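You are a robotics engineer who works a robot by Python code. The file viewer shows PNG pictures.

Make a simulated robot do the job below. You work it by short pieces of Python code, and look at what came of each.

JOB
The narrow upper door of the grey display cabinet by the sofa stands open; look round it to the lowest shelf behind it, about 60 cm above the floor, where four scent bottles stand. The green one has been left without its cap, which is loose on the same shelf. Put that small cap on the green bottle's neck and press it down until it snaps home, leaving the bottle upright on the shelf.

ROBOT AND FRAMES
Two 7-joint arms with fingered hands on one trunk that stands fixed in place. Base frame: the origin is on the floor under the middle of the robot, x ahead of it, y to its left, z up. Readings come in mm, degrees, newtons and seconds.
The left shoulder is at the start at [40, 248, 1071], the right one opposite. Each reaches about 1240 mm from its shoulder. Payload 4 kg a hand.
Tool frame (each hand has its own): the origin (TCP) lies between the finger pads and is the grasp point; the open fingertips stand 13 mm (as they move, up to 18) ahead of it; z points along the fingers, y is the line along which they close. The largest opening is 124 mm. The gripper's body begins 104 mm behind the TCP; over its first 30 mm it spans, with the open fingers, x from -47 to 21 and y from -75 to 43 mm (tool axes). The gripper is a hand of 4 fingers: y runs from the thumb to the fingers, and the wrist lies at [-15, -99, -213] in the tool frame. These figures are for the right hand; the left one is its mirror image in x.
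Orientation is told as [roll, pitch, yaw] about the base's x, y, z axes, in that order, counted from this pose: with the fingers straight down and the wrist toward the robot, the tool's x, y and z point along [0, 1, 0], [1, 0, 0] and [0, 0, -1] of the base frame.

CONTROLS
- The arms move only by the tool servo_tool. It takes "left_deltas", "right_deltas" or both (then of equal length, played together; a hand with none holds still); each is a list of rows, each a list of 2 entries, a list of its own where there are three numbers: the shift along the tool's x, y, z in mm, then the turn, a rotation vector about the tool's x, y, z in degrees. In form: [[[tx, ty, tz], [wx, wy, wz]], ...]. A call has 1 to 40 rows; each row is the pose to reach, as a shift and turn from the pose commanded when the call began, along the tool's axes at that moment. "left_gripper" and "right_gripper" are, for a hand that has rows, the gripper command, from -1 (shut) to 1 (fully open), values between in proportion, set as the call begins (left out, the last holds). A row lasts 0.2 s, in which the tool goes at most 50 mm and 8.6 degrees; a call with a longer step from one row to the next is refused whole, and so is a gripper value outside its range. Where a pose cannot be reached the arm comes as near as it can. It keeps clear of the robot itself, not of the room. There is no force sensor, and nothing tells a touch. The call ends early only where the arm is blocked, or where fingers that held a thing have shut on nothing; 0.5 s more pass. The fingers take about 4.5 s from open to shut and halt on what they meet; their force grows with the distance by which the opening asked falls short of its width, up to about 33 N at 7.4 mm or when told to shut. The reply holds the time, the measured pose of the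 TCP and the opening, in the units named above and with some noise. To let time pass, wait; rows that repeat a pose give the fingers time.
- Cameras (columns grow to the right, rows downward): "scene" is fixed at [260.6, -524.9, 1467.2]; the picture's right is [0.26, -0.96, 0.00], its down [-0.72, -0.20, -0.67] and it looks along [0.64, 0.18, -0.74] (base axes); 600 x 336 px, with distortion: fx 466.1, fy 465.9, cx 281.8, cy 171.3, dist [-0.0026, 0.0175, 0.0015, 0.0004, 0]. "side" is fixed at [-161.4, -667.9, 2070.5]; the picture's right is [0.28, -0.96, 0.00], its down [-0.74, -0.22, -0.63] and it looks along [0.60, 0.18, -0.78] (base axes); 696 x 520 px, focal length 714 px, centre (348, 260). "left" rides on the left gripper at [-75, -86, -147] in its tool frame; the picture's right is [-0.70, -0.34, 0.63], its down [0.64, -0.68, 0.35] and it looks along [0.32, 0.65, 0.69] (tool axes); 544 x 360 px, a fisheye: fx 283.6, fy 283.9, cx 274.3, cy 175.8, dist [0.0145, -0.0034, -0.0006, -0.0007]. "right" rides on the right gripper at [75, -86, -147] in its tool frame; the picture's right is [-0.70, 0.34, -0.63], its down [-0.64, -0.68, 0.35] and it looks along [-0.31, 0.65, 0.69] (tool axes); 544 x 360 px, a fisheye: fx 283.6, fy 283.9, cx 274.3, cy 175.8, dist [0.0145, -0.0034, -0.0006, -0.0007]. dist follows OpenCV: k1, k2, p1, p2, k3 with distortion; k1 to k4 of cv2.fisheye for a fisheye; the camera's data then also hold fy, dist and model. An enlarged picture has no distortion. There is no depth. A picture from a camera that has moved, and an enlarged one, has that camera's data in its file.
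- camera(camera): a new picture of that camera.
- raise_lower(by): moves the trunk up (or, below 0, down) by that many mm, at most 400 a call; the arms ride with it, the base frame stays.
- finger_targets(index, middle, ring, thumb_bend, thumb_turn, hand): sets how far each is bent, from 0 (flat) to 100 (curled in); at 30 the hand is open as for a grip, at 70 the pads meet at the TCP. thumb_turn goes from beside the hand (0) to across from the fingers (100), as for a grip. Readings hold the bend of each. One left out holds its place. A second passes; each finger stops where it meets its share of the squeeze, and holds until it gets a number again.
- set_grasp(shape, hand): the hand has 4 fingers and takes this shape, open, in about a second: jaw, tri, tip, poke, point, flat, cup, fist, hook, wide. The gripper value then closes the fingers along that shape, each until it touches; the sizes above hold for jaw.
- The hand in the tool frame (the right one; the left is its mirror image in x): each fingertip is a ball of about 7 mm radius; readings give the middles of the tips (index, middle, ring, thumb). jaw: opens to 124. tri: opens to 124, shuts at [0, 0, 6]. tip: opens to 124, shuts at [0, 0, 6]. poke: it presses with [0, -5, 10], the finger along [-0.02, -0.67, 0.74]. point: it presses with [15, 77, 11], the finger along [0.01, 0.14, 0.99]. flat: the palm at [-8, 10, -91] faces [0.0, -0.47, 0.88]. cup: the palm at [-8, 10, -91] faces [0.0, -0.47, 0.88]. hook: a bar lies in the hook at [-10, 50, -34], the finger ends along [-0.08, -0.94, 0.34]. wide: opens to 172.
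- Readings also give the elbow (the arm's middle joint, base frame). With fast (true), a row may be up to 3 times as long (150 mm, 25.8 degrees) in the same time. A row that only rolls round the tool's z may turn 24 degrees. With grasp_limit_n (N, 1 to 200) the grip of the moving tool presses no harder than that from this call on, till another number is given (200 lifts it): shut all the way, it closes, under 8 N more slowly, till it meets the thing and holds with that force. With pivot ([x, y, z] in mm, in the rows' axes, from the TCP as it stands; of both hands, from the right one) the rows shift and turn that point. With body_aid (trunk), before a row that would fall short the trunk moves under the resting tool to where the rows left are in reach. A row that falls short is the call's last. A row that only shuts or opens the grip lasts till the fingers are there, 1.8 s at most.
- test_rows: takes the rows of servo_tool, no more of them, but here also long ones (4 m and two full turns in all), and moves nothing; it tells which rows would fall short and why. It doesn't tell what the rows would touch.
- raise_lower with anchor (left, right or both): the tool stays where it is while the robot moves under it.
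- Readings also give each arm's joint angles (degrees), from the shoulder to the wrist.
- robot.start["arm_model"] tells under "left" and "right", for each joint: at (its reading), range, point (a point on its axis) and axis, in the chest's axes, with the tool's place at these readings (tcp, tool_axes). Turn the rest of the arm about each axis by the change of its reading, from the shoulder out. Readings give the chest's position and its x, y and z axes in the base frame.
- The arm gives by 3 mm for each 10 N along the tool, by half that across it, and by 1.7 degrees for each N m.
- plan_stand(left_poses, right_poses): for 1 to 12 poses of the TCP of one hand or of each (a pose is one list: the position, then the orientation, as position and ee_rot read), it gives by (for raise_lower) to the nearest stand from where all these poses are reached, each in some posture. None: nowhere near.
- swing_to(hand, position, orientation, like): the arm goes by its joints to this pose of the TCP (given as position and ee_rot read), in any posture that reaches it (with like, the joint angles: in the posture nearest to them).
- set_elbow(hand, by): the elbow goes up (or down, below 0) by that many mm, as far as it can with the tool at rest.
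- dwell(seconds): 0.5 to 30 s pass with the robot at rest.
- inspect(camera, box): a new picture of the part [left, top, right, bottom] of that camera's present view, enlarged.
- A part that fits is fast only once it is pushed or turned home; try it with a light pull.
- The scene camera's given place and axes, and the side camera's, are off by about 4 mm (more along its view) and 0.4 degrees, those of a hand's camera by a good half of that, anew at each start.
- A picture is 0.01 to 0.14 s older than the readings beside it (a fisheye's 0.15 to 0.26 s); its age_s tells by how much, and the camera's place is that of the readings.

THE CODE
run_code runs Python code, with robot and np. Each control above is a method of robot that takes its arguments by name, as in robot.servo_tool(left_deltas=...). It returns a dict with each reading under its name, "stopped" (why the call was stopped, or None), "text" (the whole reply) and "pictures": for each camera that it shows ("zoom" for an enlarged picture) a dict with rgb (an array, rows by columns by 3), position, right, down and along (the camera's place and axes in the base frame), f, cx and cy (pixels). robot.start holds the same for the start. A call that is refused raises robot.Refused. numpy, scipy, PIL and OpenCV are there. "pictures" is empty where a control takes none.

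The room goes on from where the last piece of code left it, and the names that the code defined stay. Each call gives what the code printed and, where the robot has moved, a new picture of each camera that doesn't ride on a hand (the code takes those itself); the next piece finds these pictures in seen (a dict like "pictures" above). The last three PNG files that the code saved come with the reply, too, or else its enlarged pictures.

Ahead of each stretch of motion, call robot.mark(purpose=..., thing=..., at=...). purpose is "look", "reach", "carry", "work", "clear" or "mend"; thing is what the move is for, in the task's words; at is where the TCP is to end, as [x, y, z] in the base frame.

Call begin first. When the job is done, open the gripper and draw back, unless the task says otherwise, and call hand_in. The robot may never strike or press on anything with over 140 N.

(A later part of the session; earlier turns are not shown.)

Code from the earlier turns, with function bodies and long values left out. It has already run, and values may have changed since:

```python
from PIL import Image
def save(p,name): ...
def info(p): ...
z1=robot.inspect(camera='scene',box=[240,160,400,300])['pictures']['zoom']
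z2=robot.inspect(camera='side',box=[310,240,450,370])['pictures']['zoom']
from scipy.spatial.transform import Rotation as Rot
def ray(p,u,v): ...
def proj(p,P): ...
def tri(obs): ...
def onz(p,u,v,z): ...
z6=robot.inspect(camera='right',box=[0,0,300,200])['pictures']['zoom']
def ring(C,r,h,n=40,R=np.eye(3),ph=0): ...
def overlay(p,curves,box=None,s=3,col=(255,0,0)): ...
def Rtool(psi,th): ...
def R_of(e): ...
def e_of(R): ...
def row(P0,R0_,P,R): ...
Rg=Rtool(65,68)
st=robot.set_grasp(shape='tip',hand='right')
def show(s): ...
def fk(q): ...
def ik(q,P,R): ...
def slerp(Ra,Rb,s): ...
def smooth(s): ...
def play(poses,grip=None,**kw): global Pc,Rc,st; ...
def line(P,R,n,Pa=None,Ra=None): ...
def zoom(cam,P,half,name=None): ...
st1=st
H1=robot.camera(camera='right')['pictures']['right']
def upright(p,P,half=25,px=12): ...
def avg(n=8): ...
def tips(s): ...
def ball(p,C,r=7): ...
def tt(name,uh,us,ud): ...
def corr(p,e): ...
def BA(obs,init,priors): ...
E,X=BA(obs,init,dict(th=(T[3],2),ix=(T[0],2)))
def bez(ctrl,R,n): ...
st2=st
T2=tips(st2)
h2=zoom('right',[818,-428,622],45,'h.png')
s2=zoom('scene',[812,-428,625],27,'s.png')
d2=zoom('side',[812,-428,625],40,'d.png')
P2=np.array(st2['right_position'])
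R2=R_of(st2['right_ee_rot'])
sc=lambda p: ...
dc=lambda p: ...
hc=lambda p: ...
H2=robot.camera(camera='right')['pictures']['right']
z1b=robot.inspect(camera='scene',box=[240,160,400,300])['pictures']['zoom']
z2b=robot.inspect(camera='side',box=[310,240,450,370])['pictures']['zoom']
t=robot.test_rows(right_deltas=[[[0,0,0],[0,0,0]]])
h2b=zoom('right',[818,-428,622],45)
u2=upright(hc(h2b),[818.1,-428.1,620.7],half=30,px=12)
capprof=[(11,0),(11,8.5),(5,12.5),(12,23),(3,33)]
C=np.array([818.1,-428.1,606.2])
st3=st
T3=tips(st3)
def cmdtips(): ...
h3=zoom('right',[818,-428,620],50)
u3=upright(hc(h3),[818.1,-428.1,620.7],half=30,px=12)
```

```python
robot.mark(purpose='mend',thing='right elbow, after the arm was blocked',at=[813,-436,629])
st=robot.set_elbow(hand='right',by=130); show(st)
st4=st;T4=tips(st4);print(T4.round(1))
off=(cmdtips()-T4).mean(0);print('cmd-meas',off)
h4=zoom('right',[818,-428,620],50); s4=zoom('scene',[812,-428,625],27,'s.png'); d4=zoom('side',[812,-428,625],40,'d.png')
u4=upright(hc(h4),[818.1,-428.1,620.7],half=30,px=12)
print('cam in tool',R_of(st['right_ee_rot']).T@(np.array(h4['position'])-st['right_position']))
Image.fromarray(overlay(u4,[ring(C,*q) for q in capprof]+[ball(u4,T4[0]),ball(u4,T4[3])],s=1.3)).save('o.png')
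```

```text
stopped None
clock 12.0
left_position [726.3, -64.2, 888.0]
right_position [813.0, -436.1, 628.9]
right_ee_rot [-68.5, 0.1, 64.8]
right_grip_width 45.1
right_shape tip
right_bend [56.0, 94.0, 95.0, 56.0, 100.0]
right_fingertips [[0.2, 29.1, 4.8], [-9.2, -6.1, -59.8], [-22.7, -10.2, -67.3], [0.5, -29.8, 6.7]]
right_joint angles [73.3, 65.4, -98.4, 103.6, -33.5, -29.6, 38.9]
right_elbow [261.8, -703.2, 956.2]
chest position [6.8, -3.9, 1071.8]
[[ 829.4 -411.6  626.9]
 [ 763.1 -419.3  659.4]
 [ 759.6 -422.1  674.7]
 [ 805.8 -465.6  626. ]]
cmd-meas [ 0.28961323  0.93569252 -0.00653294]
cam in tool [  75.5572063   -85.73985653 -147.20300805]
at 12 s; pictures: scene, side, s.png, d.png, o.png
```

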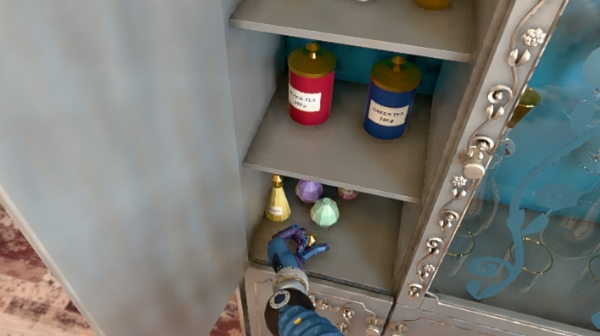

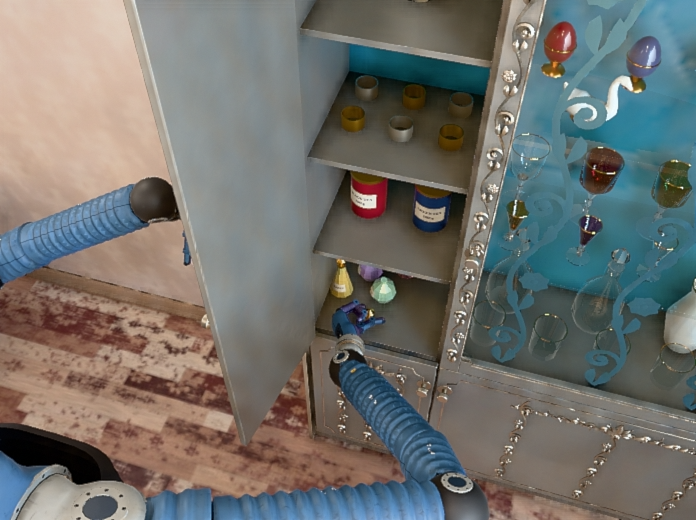

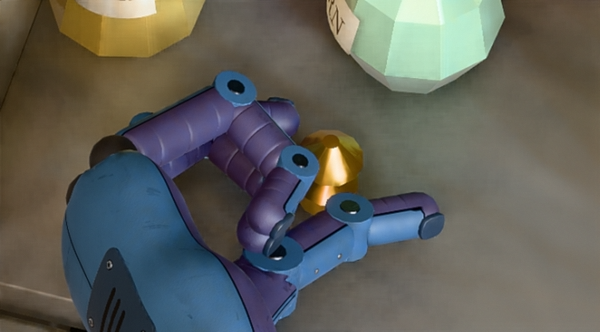

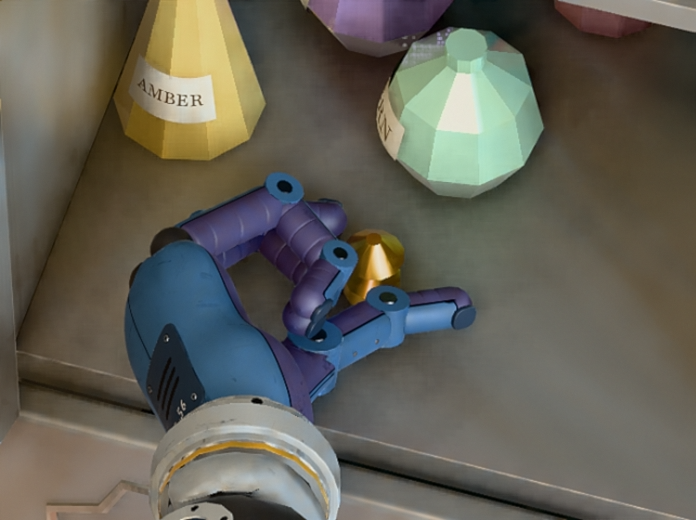

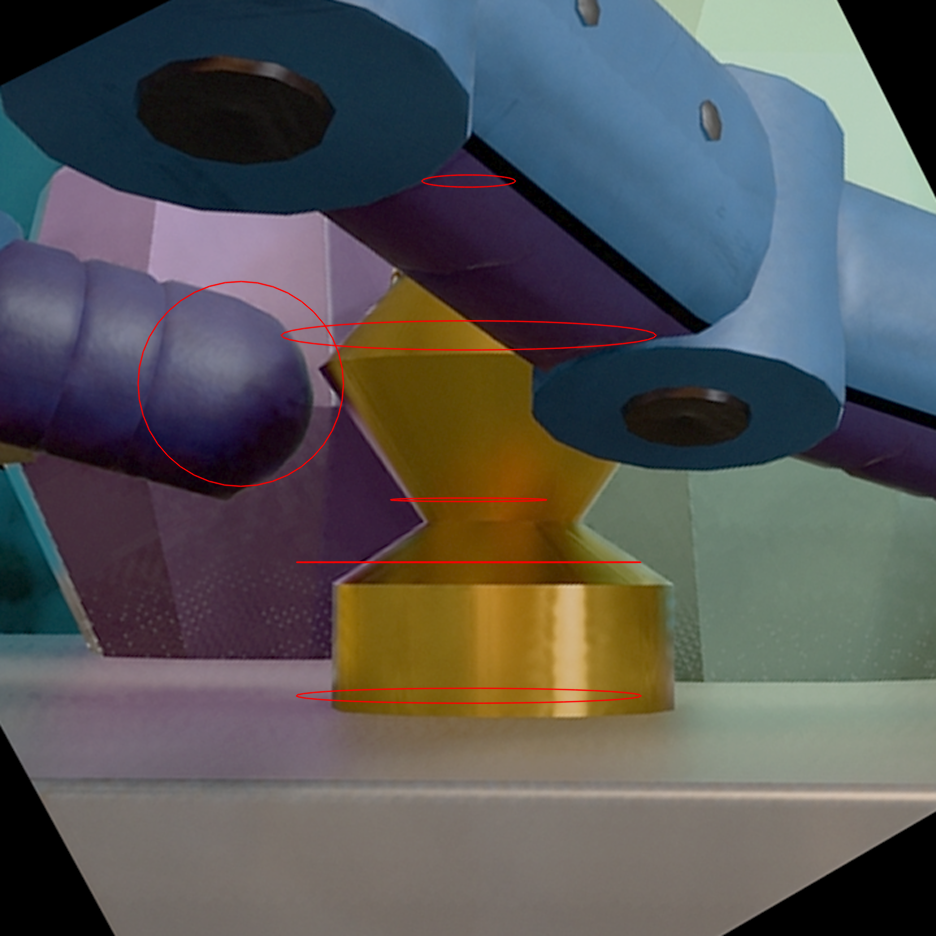

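```python
c_s=onz(sc(s4),331,141,638.5);c_d=onz(dc(d4),374,237,638.5);print(c_s,c_d)
capxy=(0.7*c_s+0.3*c_d)[:2]
Pc=np.array(st['right_position'])+off; Rc=R_of([-68.5,0.1,64.8]); Rg=Rc.copy()
tgt=np.r_[capxy-3*Rg[:2,2],622.0]+np.array([0.2,0.8,0]); print(tgt)
robot.mark(purpose='reach',thing='small cap of the green bottle',at=tgt.round(0).tolist())
play(line(tgt,Rg,4))
st5=st;T5=tips(st5);print(T5.round(1))
off=(cmdtips()-T5).mean(0);print('cmd-meas',off)
C=np.r_[capxy,605.4]
h5=zoom('right',C+[0,0,15],50); s5=zoom('scene',[812,-428,625],27,'s.png'); d5=zoom('side',[812,-428,625],40,'d.png')
u5=upright(hc(h5),C+[0,0,14.4],half=30,px=12)
Image.fromarray(overlay(u5,[ring(C,*q) for q in capprof]+[ball(u5,T5[0]),ball(u5,T5[3])],s=1.3)).save('o.png')
```

```text
[ 817.1 -431.1  638.5] [ 818.  -431.1  638.5]
[ 815.04521611 -429.10980604  622.        ]
stopped None
clock 13.2
left_position [726.4, -64.0, 887.6]
right_position [816.0, -428.5, 621.6]
right_ee_rot [-68.5, 0.1, 64.8]
right_grip_width 45.1
right_shape tip
right_bend [56.0, 94.0, 95.0, 56.0, 100.0]
right_fingertips [[0.2, 29.1, 4.8], [-9.2, -6.1, -59.8], [-22.7, -10.2, -67.3], [0.5, -29.8, 6.7]]
right_joint angles [72.6, 64.6, -98.1, 103.0, -33.9, -30.0, 39.0]
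right_elbow [269.1, -700.8, 953.1]
right joints allow a turn about the tool's z of [240.0, -220.0]
chest position [6.9, -3.8, 1071.8]
cmd [ 815.  -429.1  622. ] [-68.5   0.1  64.8]
[[ 832.4 -404.   619.6]
 [ 766.1 -411.7  652.1]
 [ 762.6 -414.5  667.4]
 [ 808.8 -458.   618.7]]
cmd-meas [-0.96038677 -0.66430748  0.54346706]
at 13 s; pictures: scene, side, s.png, d.png, o.png
```

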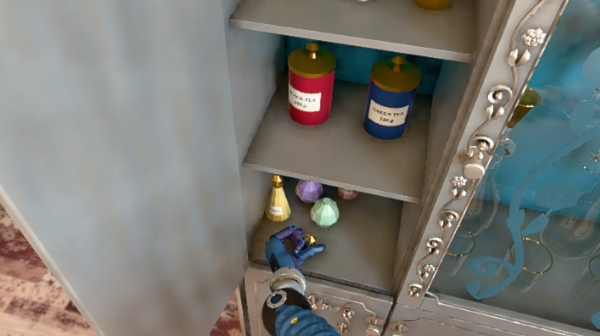

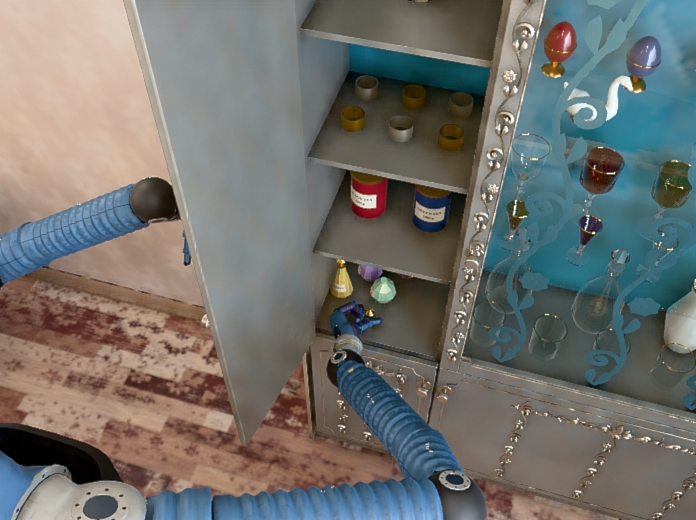

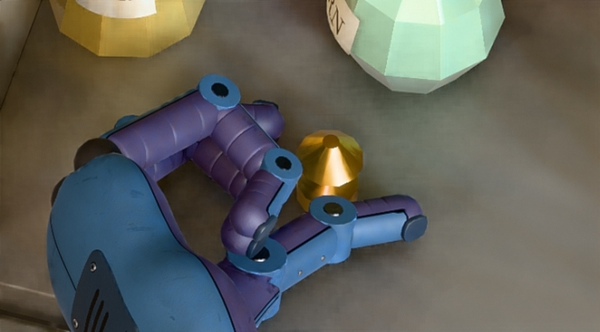

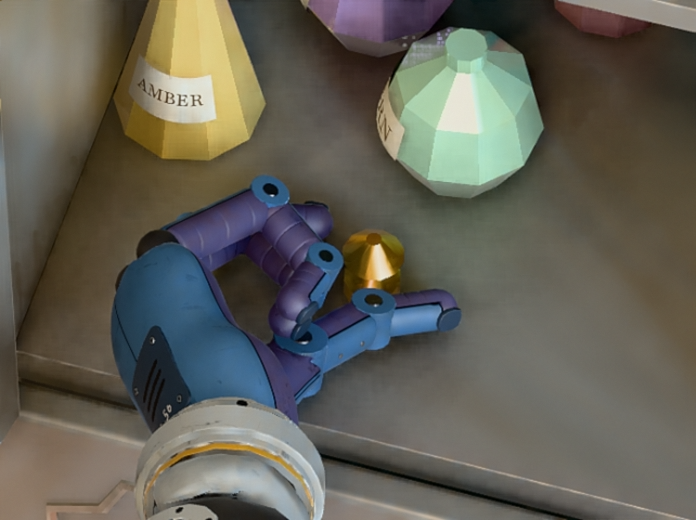

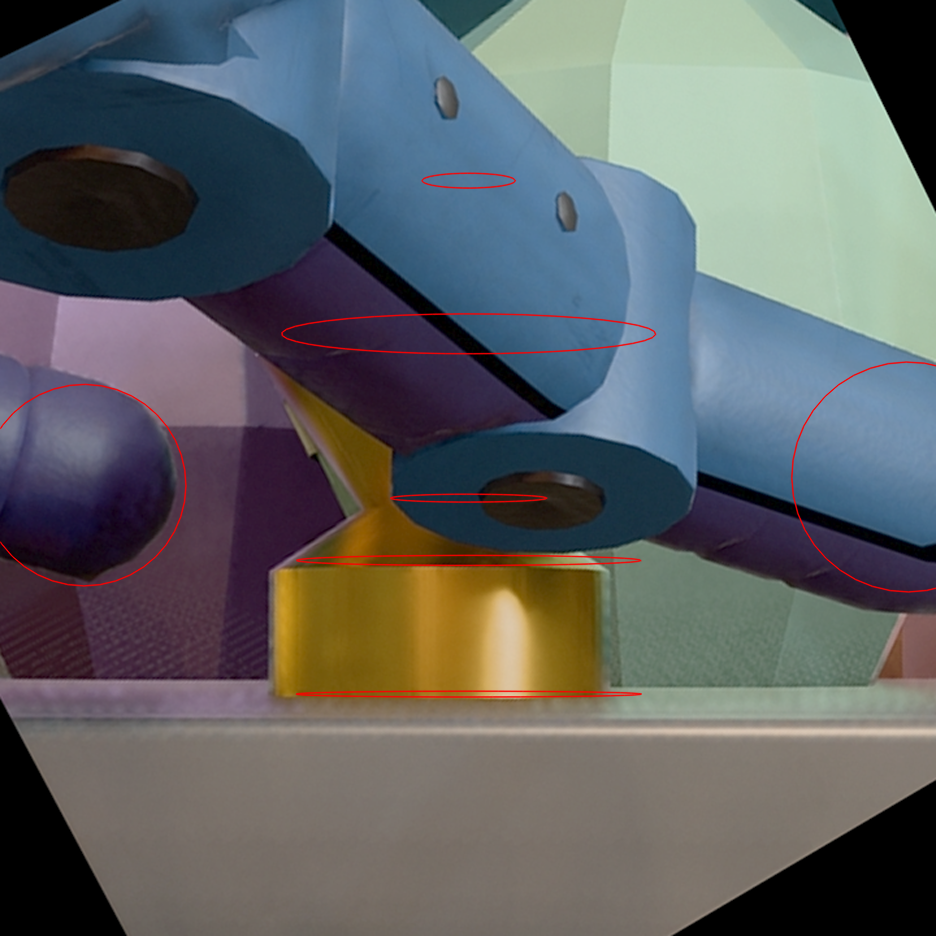

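```python
play([(Pc,Rc)],grip=-1,grasp_limit_n=22)
st6=st;T6=tips(st6);print(T6.round(1))
h6=zoom('right',C+[0,0,15],50); s6=zoom('scene',[812,-428,625],27,'s.png'); d6=zoom('side',[812,-428,625],40,'d.png')
u6=upright(hc(h6),C+[0,0,14.4],half=30,px=12)
Image.fromarray(overlay(u6,[ring(C,*q) for q in capprof]+[ball(u6,T6[0]),ball(u6,T6[3])],s=1.3)).save('o.png')
```

```text
stopped None
clock 15.5
left_position [726.3, -64.0, 887.6]
right_position [815.8, -428.5, 621.5]
right_ee_rot [-68.5, 0.1, 64.8]
right_grip_width 11.2
right_shape tip
right_bend [68.0, 95.0, 99.0, 66.0, 100.0]
right_fingertips [[-1.4, 10.9, 4.0], [-8.6, -4.8, -62.1], [-23.9, -8.7, -75.3], [1.2, -13.6, 6.5]]
right_joint angles [72.6, 64.6, -98.1, 103.0, -33.9, -30.0, 39.0]
right_elbow [269.1, -700.8, 953.1]
right joints allow a turn about the tool's z of [240.0, -220.0]
chest position [6.8, -3.8, 1071.8]
cmd [ 815.  -429.1  622. ] [-68.5   0.1  64.8]
[[ 824.3 -420.4  621.3]
 [ 764.4 -409.5  652.3]
 [ 756.7 -410.2  671.3]
 [ 815.1 -443.2  618. ]]
at 16 s; pictures: scene, side, s.png, d.png, o.png
```

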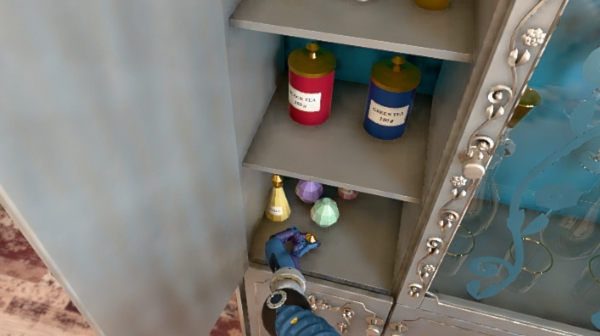

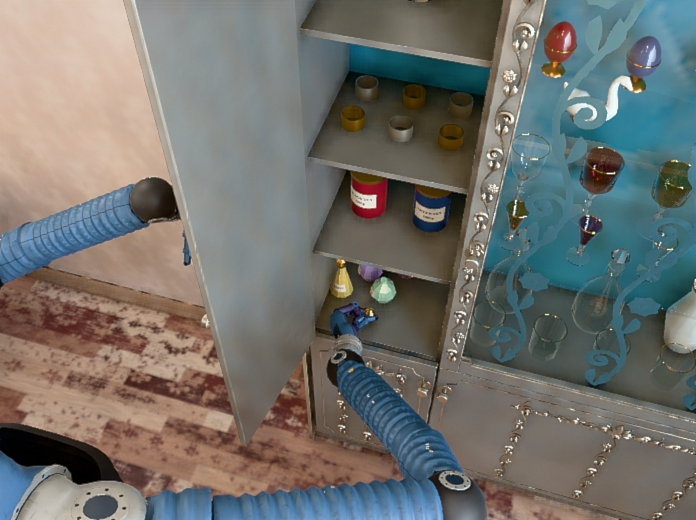

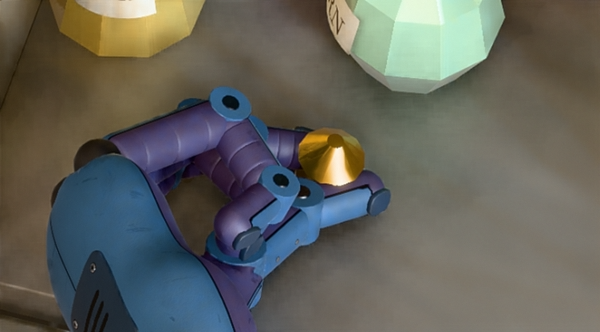

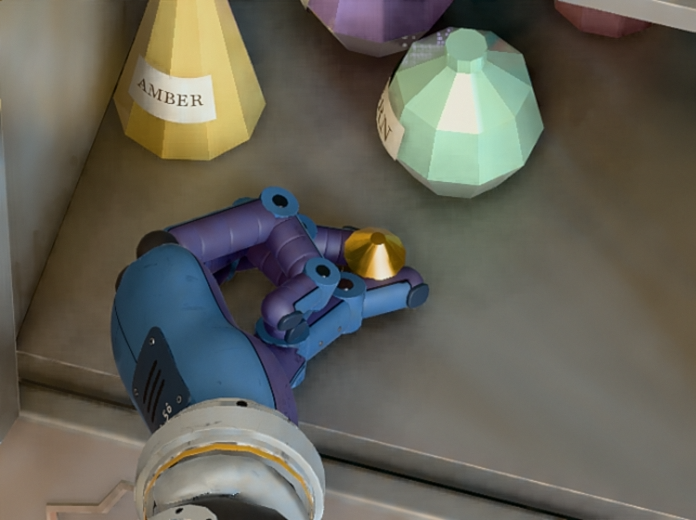

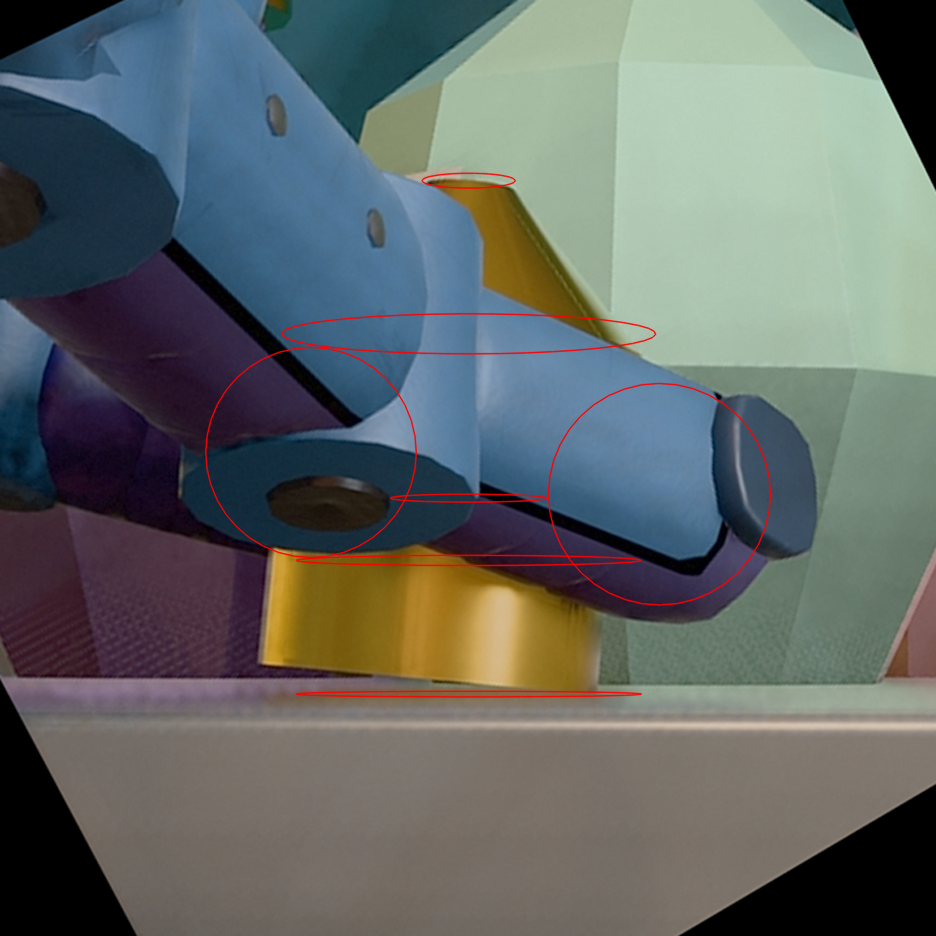

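```python
N=np.array([886.,-447.4,677.7])
hn=zoom('right',N,30);sn=zoom('scene',N,27);dn=zoom('side',N,40)
us=[upright(q,N,half=20,px=12) for q in (hc(hn),sc(sn),dc(dn))]
Image.fromarray(np.hstack([overlay(u,[ring(N,8,0),ring(N,8,-8),[N]],s=1) for u in us])).save('o.png')
print('amber top',tri([(sc(z1),199,37),(hc(z6),373,300),(hc(H1),636/2,357/2)]))
print('amber base',onz(dc(z2),195,195,605.4))
t=robot.test_rows(right_deltas=[row(Pc,Rc,[884,-446,701],Rot.from_euler('xz',[-4.5,7],degrees=True).as_matrix()@Rc)]);print(t['text'])
```

```text
amber top (array([ 865.5, -340.4,  745.7]), [4.2, 3.9, 5.5])
amber base [ 882.5 -339.2  605.4]
every row is in reach
right fingertips at the last pose, as now bent (base frame): [[891.0, -437.0, 700.0], [830.0, -431.0, 731.0], [822.0, -431.0, 750.0], [885.0, -461.0, 698.0]]
at 16 s; pictures: scene, side, o.png
```

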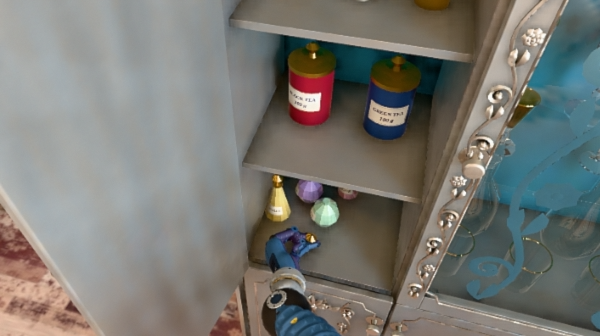

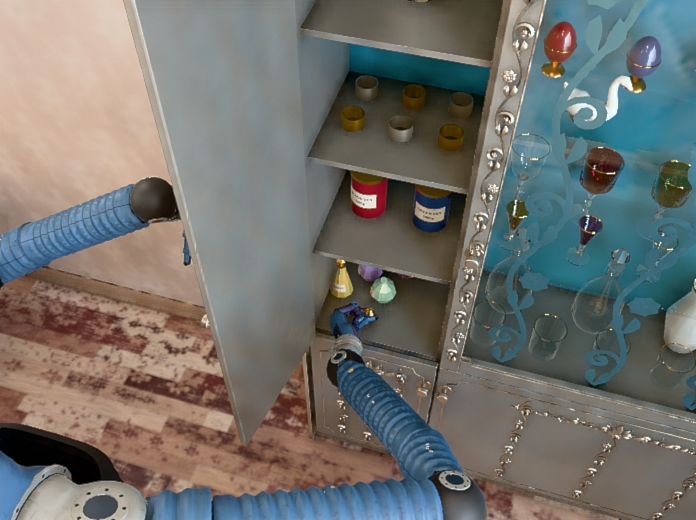

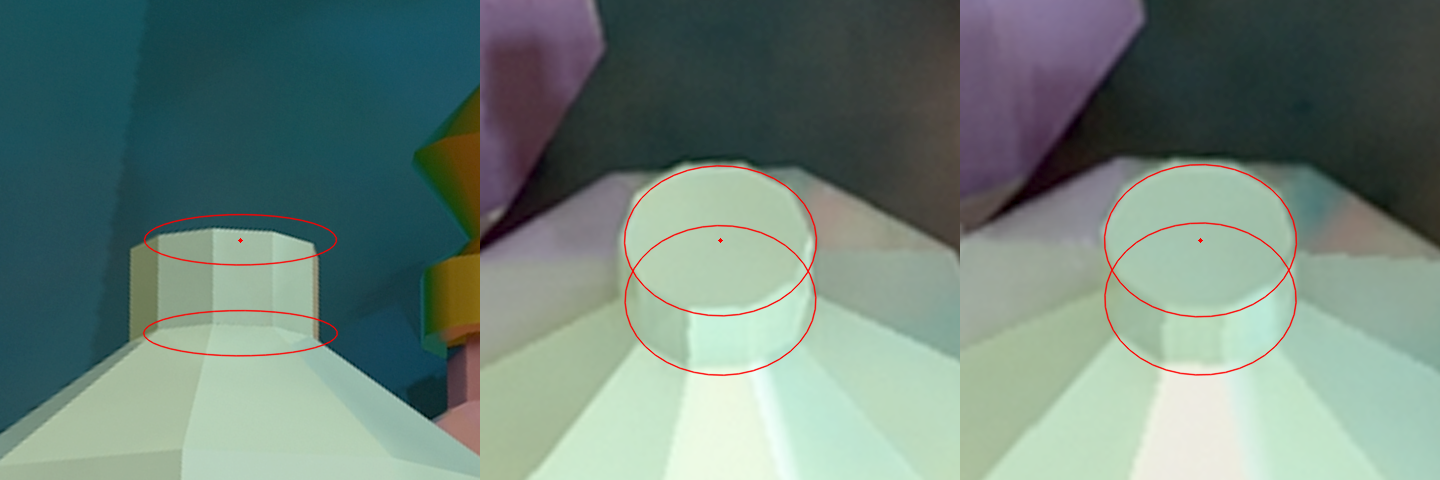

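```python
N=np.array([887.3,-446.8,677.2])
Rp=Rot.from_euler('xz',[-4.5,6],degrees=True).as_matrix()@Rc
robot.mark(purpose='carry',thing="small cap, to the green bottle's neck",at=[885,-447,692])
play(bez([[812,-429,700],[835,-436,715],[884.5,-446.5,702]],Rp,13))
def look3(tag=''):
    global hn,sn,dn,us
    Q=N+[0,0,12]
    hn=zoom('right',Q,50);sn=zoom('scene',Q+[0,0,5],27);dn=zoom('side',Q+[0,0,5],40)
    us=[upright(hc(hn),Q,half=32,px=15),upright(sc(sn),Q+[0,0,5],half=40,px=9),upright(dc(dn),Q+[0,0,5],half=40,px=9)]
    cur=[ring(N,8,0),[N,N+[0,0,33]]]
    Image.fromarray(overlay(us[0],cur,s=1)).save('o.png')
    Image.fromarray(np.hstack([overlay(u,cur,s=1) for u in us[1:]])).save('s.png')
    return us
st7=st;U7=look3()
```

```text
stopped None
clock 18.6
left_position [726.4, -64.0, 887.9]
right_position [884.2, -446.4, 701.3]
right_ee_rot [-70.6, 4.1, 70.9]
right_grip_width 12.7
right_shape tip
right_bend [67.0, 99.0, 100.0, 65.0, 100.0]
right_fingertips [[-1.4, 10.9, 4.0], [-9.8, -5.4, -67.8], [-24.3, -5.8, -80.2], [0.3, -13.9, 6.7]]
right_joint angles [84.0, 63.9, -101.8, 97.7, -25.9, -17.9, 30.4]
right_elbow [289.9, -700.8, 995.6]
right joints allow a turn about the tool's z of [280.0, -40.0]
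chest position [7.1, -3.9, 1072.2]
cmd [ 884.5 -446.5  702. ] [-70.4   4.2  70.7]
at 19 s; pictures: scene, side, o.png, s.png
```

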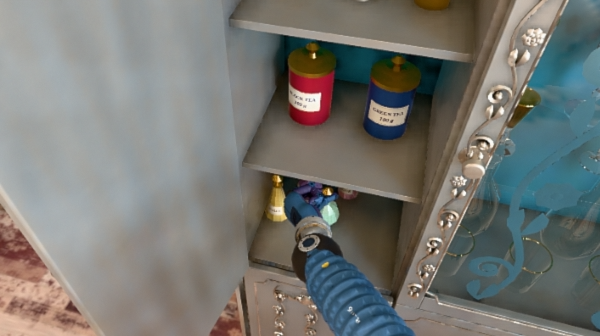

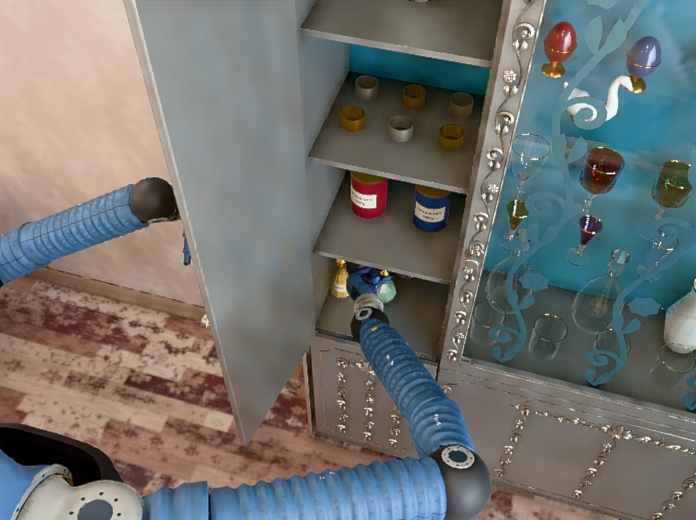

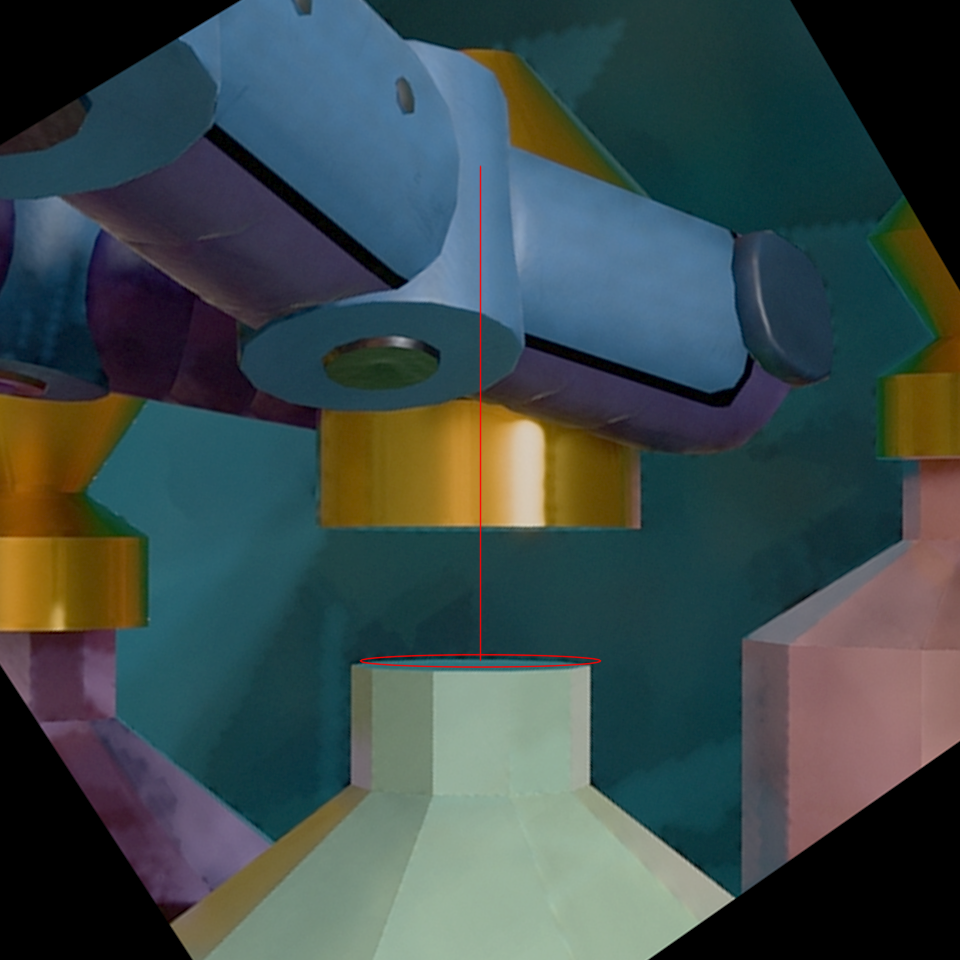

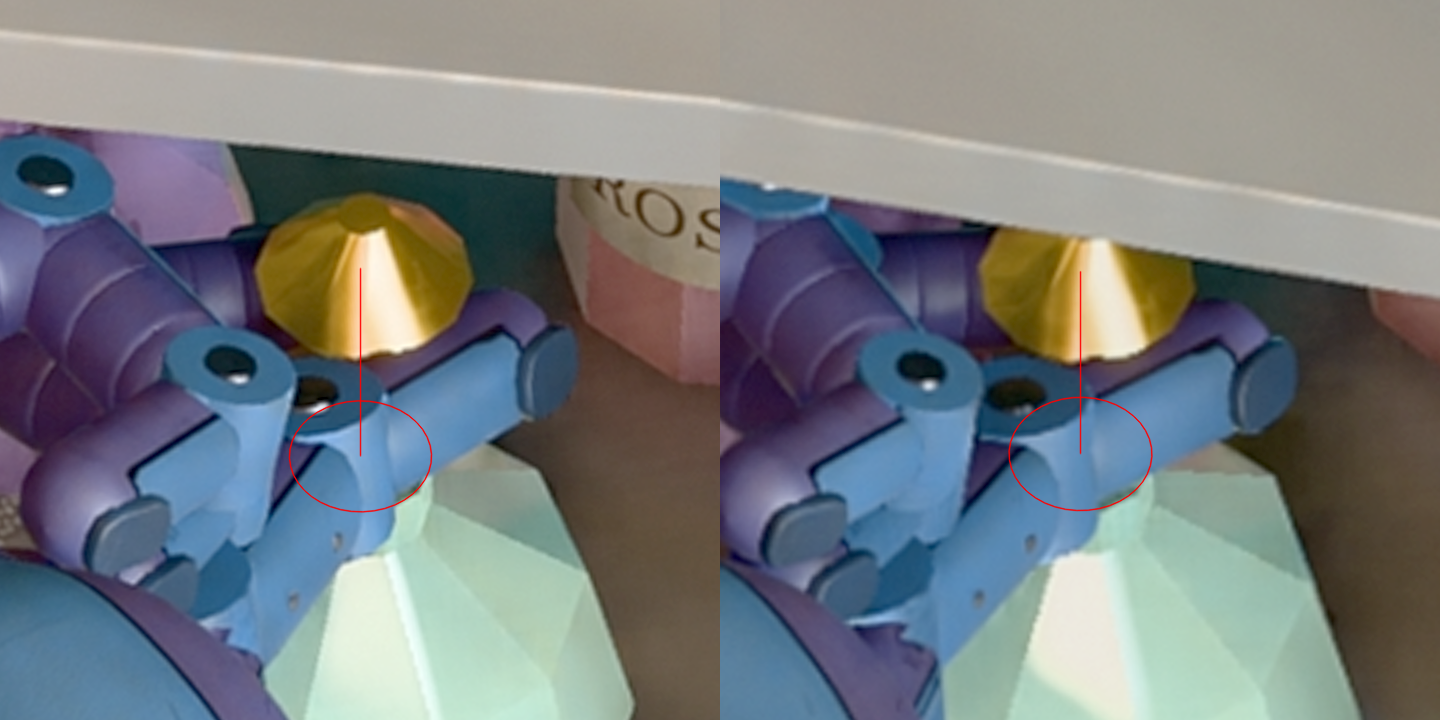

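```python
print(onz(U7[1],362,214,N[2]+41.1))
play(bez([Pc+[-1.3,0.6,-3],Pc+[-1.3,0.6,-9.2]],Rp,6))
st8=st;U8=look3()
```

```text
[ 888.2 -446.9  718.3]
stopped None
clock 20.0
left_position [726.3, -64.0, 887.6]
right_position [882.4, -446.5, 693.6]
right_ee_rot [-70.7, 4.1, 70.9]
right_grip_width 12.7
right_shape tip
right_bend [67.0, 99.0, 100.0, 65.0, 100.0]
right_fingertips [[-1.4, 10.9, 4.0], [-9.8, -5.4, -67.8], [-24.3, -5.8, -80.2], [0.3, -13.9, 6.7]]
right_joint angles [82.6, 63.8, -100.7, 97.4, -27.1, -18.0, 31.0]
right_elbow [290.6, -698.3, 991.5]
right joints allow a turn about the tool's z of [280.0, -40.0]
chest position [6.9, -3.9, 1072.2]
cmd [ 883.2 -445.9  692.8] [-70.4   4.2  70.7]
at 20 s; pictures: scene, side, o.png, s.png
```

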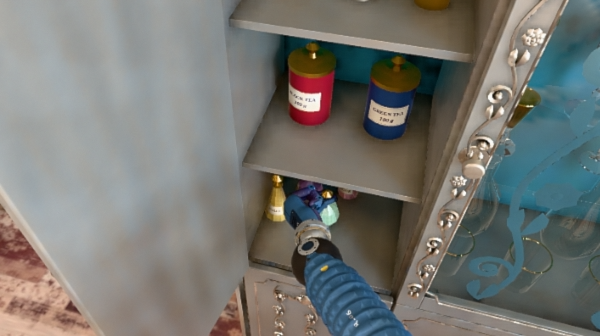

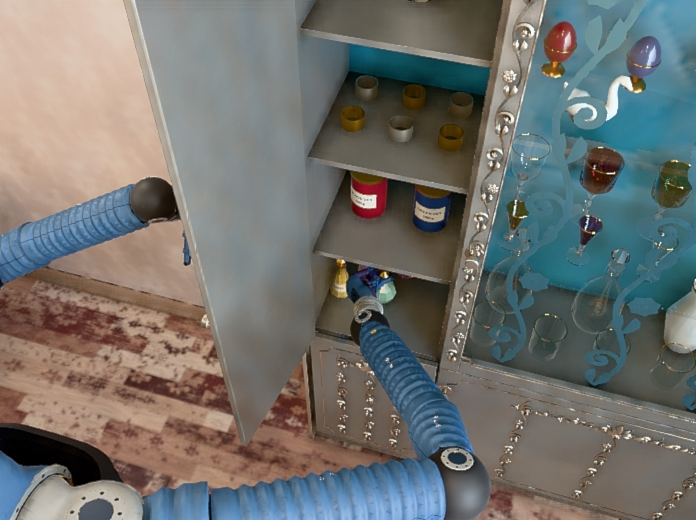

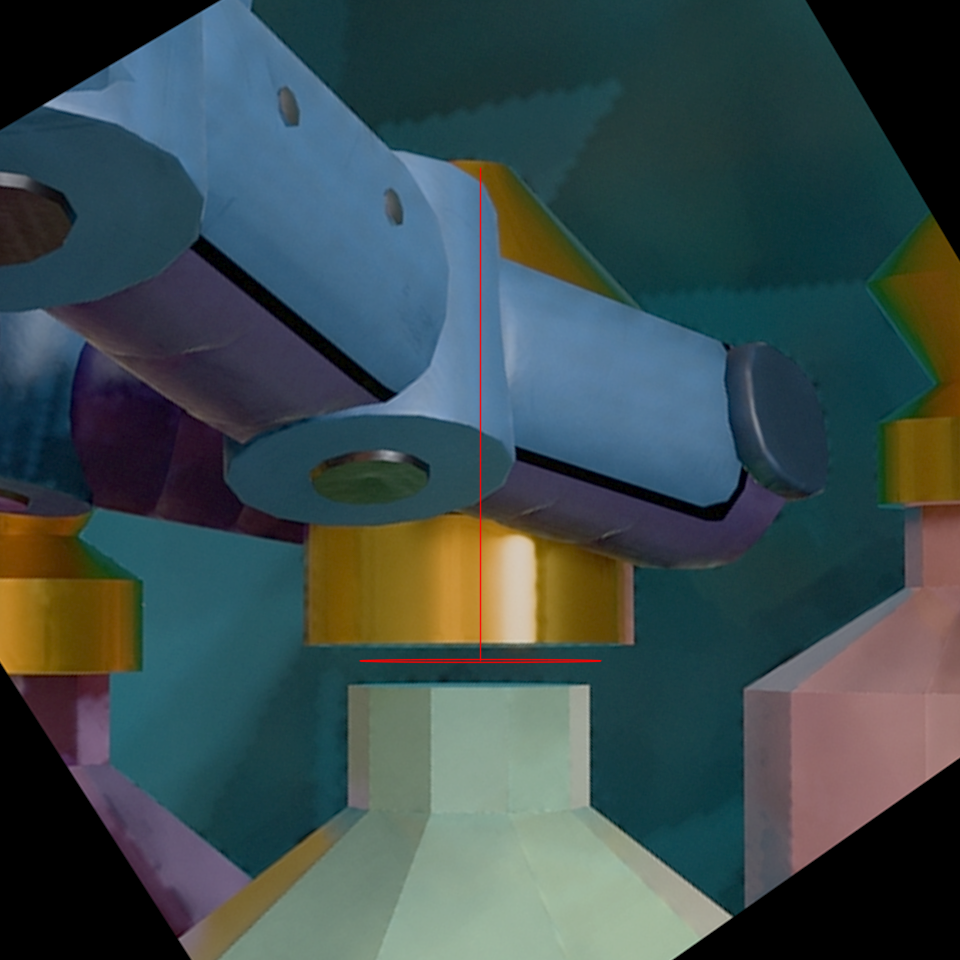

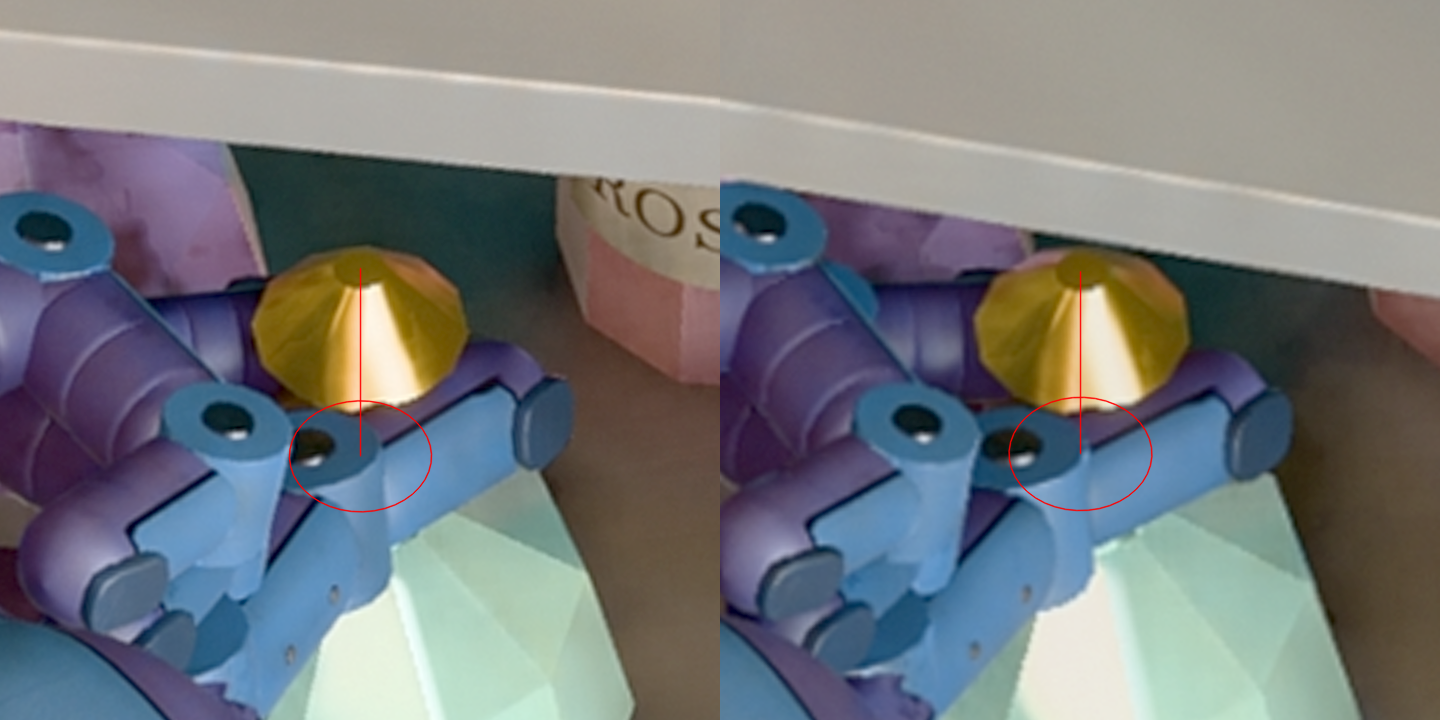

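```python
robot.mark(purpose='work',thing='press the small cap home on the green bottle',at=[883,-446,690])
play(line(Pc+[0.5,0,-7],Rp,6))
st9=st;U9=look3()
```

```text
stopped None
clock 21.3
left_position [725.9, -63.9, 887.8]
right_position [883.7, -446.0, 691.8]
right_ee_rot [-71.2, 3.8, 70.8]
right_grip_width 11.6
right_shape tip
right_bend [67.0, 99.0, 100.0, 65.0, 100.0]
right_fingertips [[-1.3, 11.1, 4.9], [-9.8, -5.4, -67.8], [-24.3, -5.8, -80.2], [-0.8, -12.6, 6.8]]
right_joint angles [81.1, 63.6, -99.4, 96.9, -28.5, -17.9, 31.7]
right_elbow [290.7, -699.1, 984.0]
right joints allow a turn about the tool's z of [280.0, -40.0]
chest position [4.9, -4.0, 1073.1]
cmd [ 883.7 -445.9  685.8] [-70.4   4.2  70.7]
at 21 s; pictures: scene, side, o.png, s.png
```

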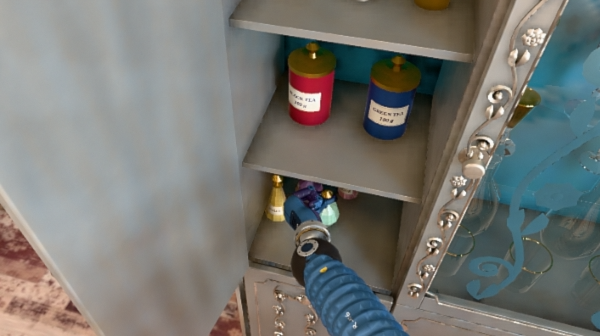

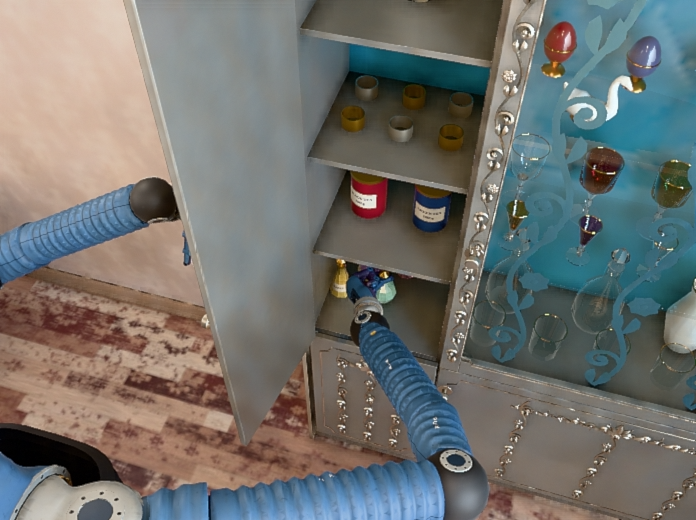

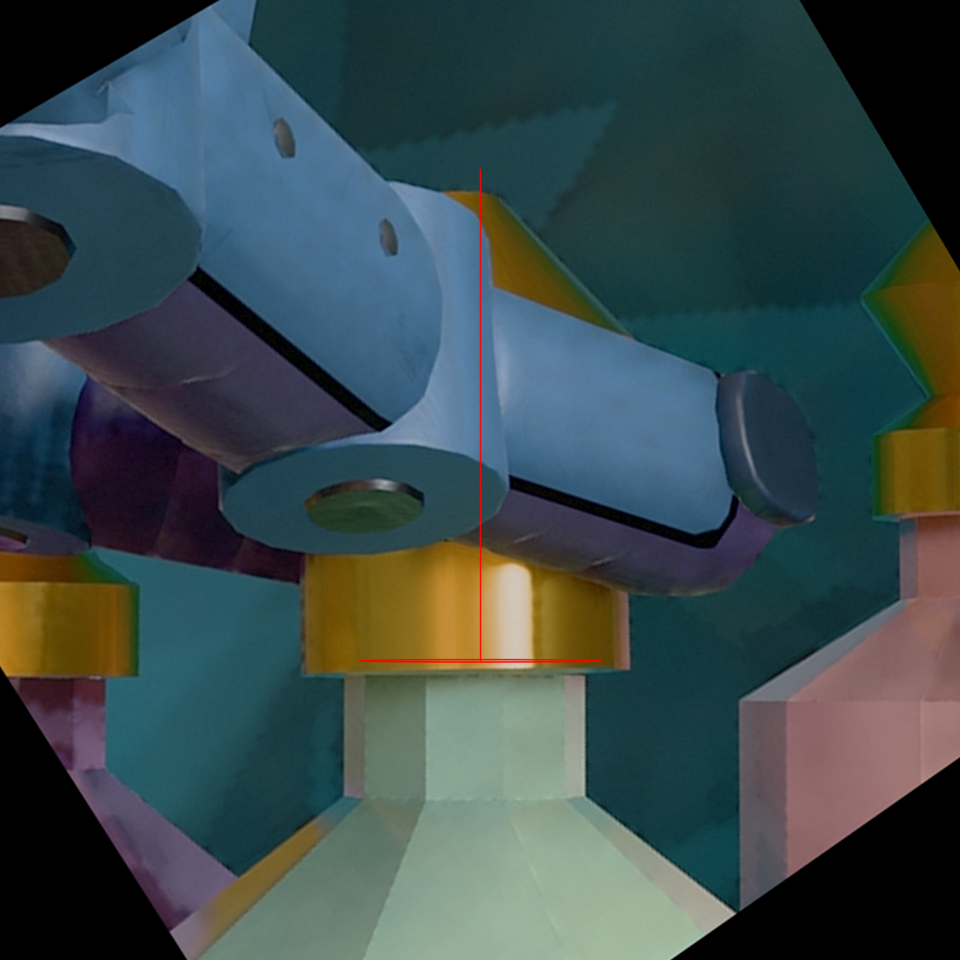

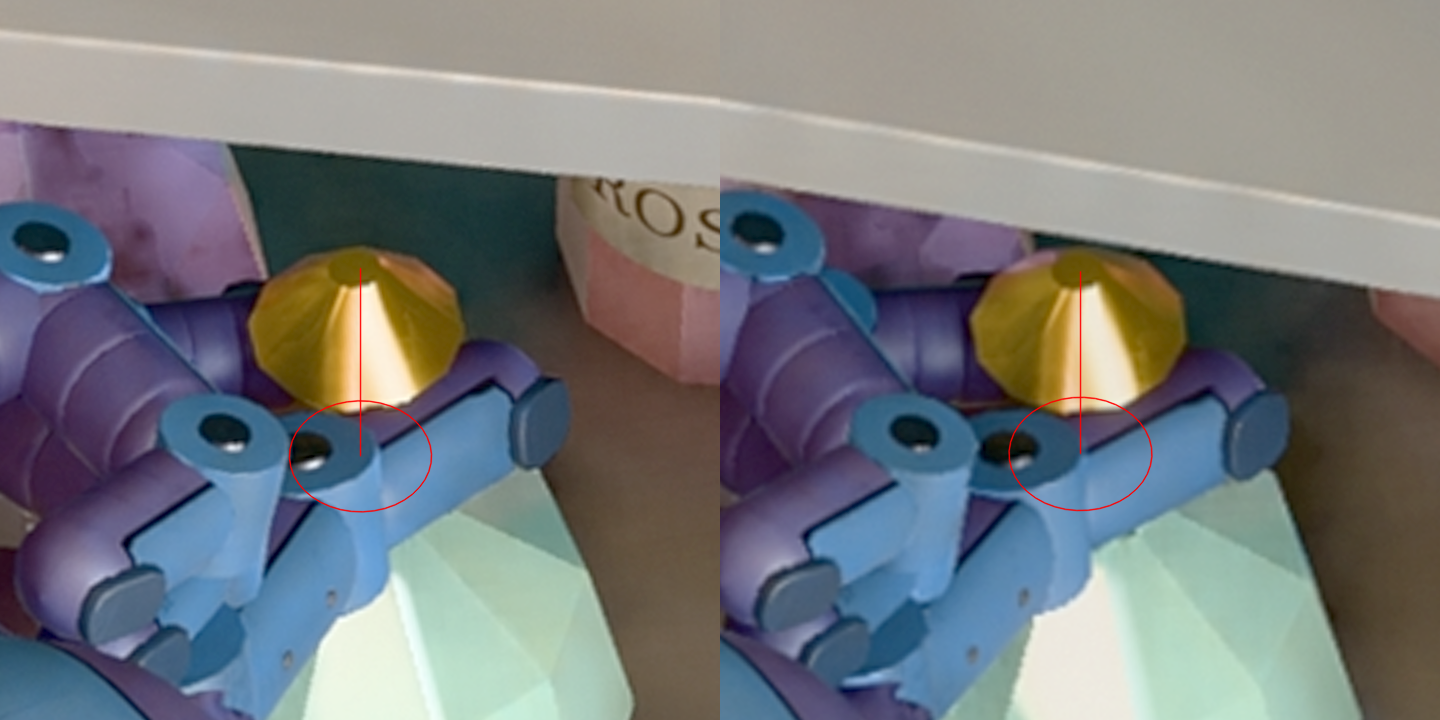

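```python
B=N+[0,0,-45]
hb0=upright(hc(zoom('right',B,75)),B,half=50,px=8); sb0=upright(sc(zoom('scene',B,30)),B,half=50,px=8)
robot.mark(purpose='work',thing='light pull on the small cap to check that it holds',at=[884,-446,696])
play(line([Pc[0],Pc[1],696.0],Rp,6))
st10=st;U10=look3()
hb1=upright(hc(zoom('right',B,75)),B,half=50,px=8); sb1=upright(sc(zoom('scene',B,30)),B,half=50,px=8)
Image.fromarray(np.vstack([np.hstack([hb0['rgb'],hb1['rgb']]),np.hstack([sb0['rgb'],sb1['rgb']])])).save('b.png')
```

```text
stopped None
clock 22.7
left_position [726.2, -64.0, 888.1]
right_position [883.7, -445.6, 695.6]
right_ee_rot [-70.6, 4.0, 70.9]
right_grip_width 11.5
right_shape tip
right_bend [67.0, 99.0, 100.0, 65.0, 100.0]
right_fingertips [[-1.2, 12.0, 5.1], [-7.7, -5.2, -68.3], [-24.3, -5.8, -80.2], [-0.1, -12.8, 8.1]]
right_joint angles [82.7, 63.9, -100.7, 97.5, -26.5, -17.9, 30.4]
right_elbow [289.2, -698.0, 990.1]
right joints allow a turn about the tool's z of [280.0, -40.0]
chest position [6.7, -3.5, 1072.6]
cmd [ 883.7 -445.9  696. ] [-70.4   4.2  70.7]
at 23 s; pictures: scene, side, o.png, s.png, b.png
```

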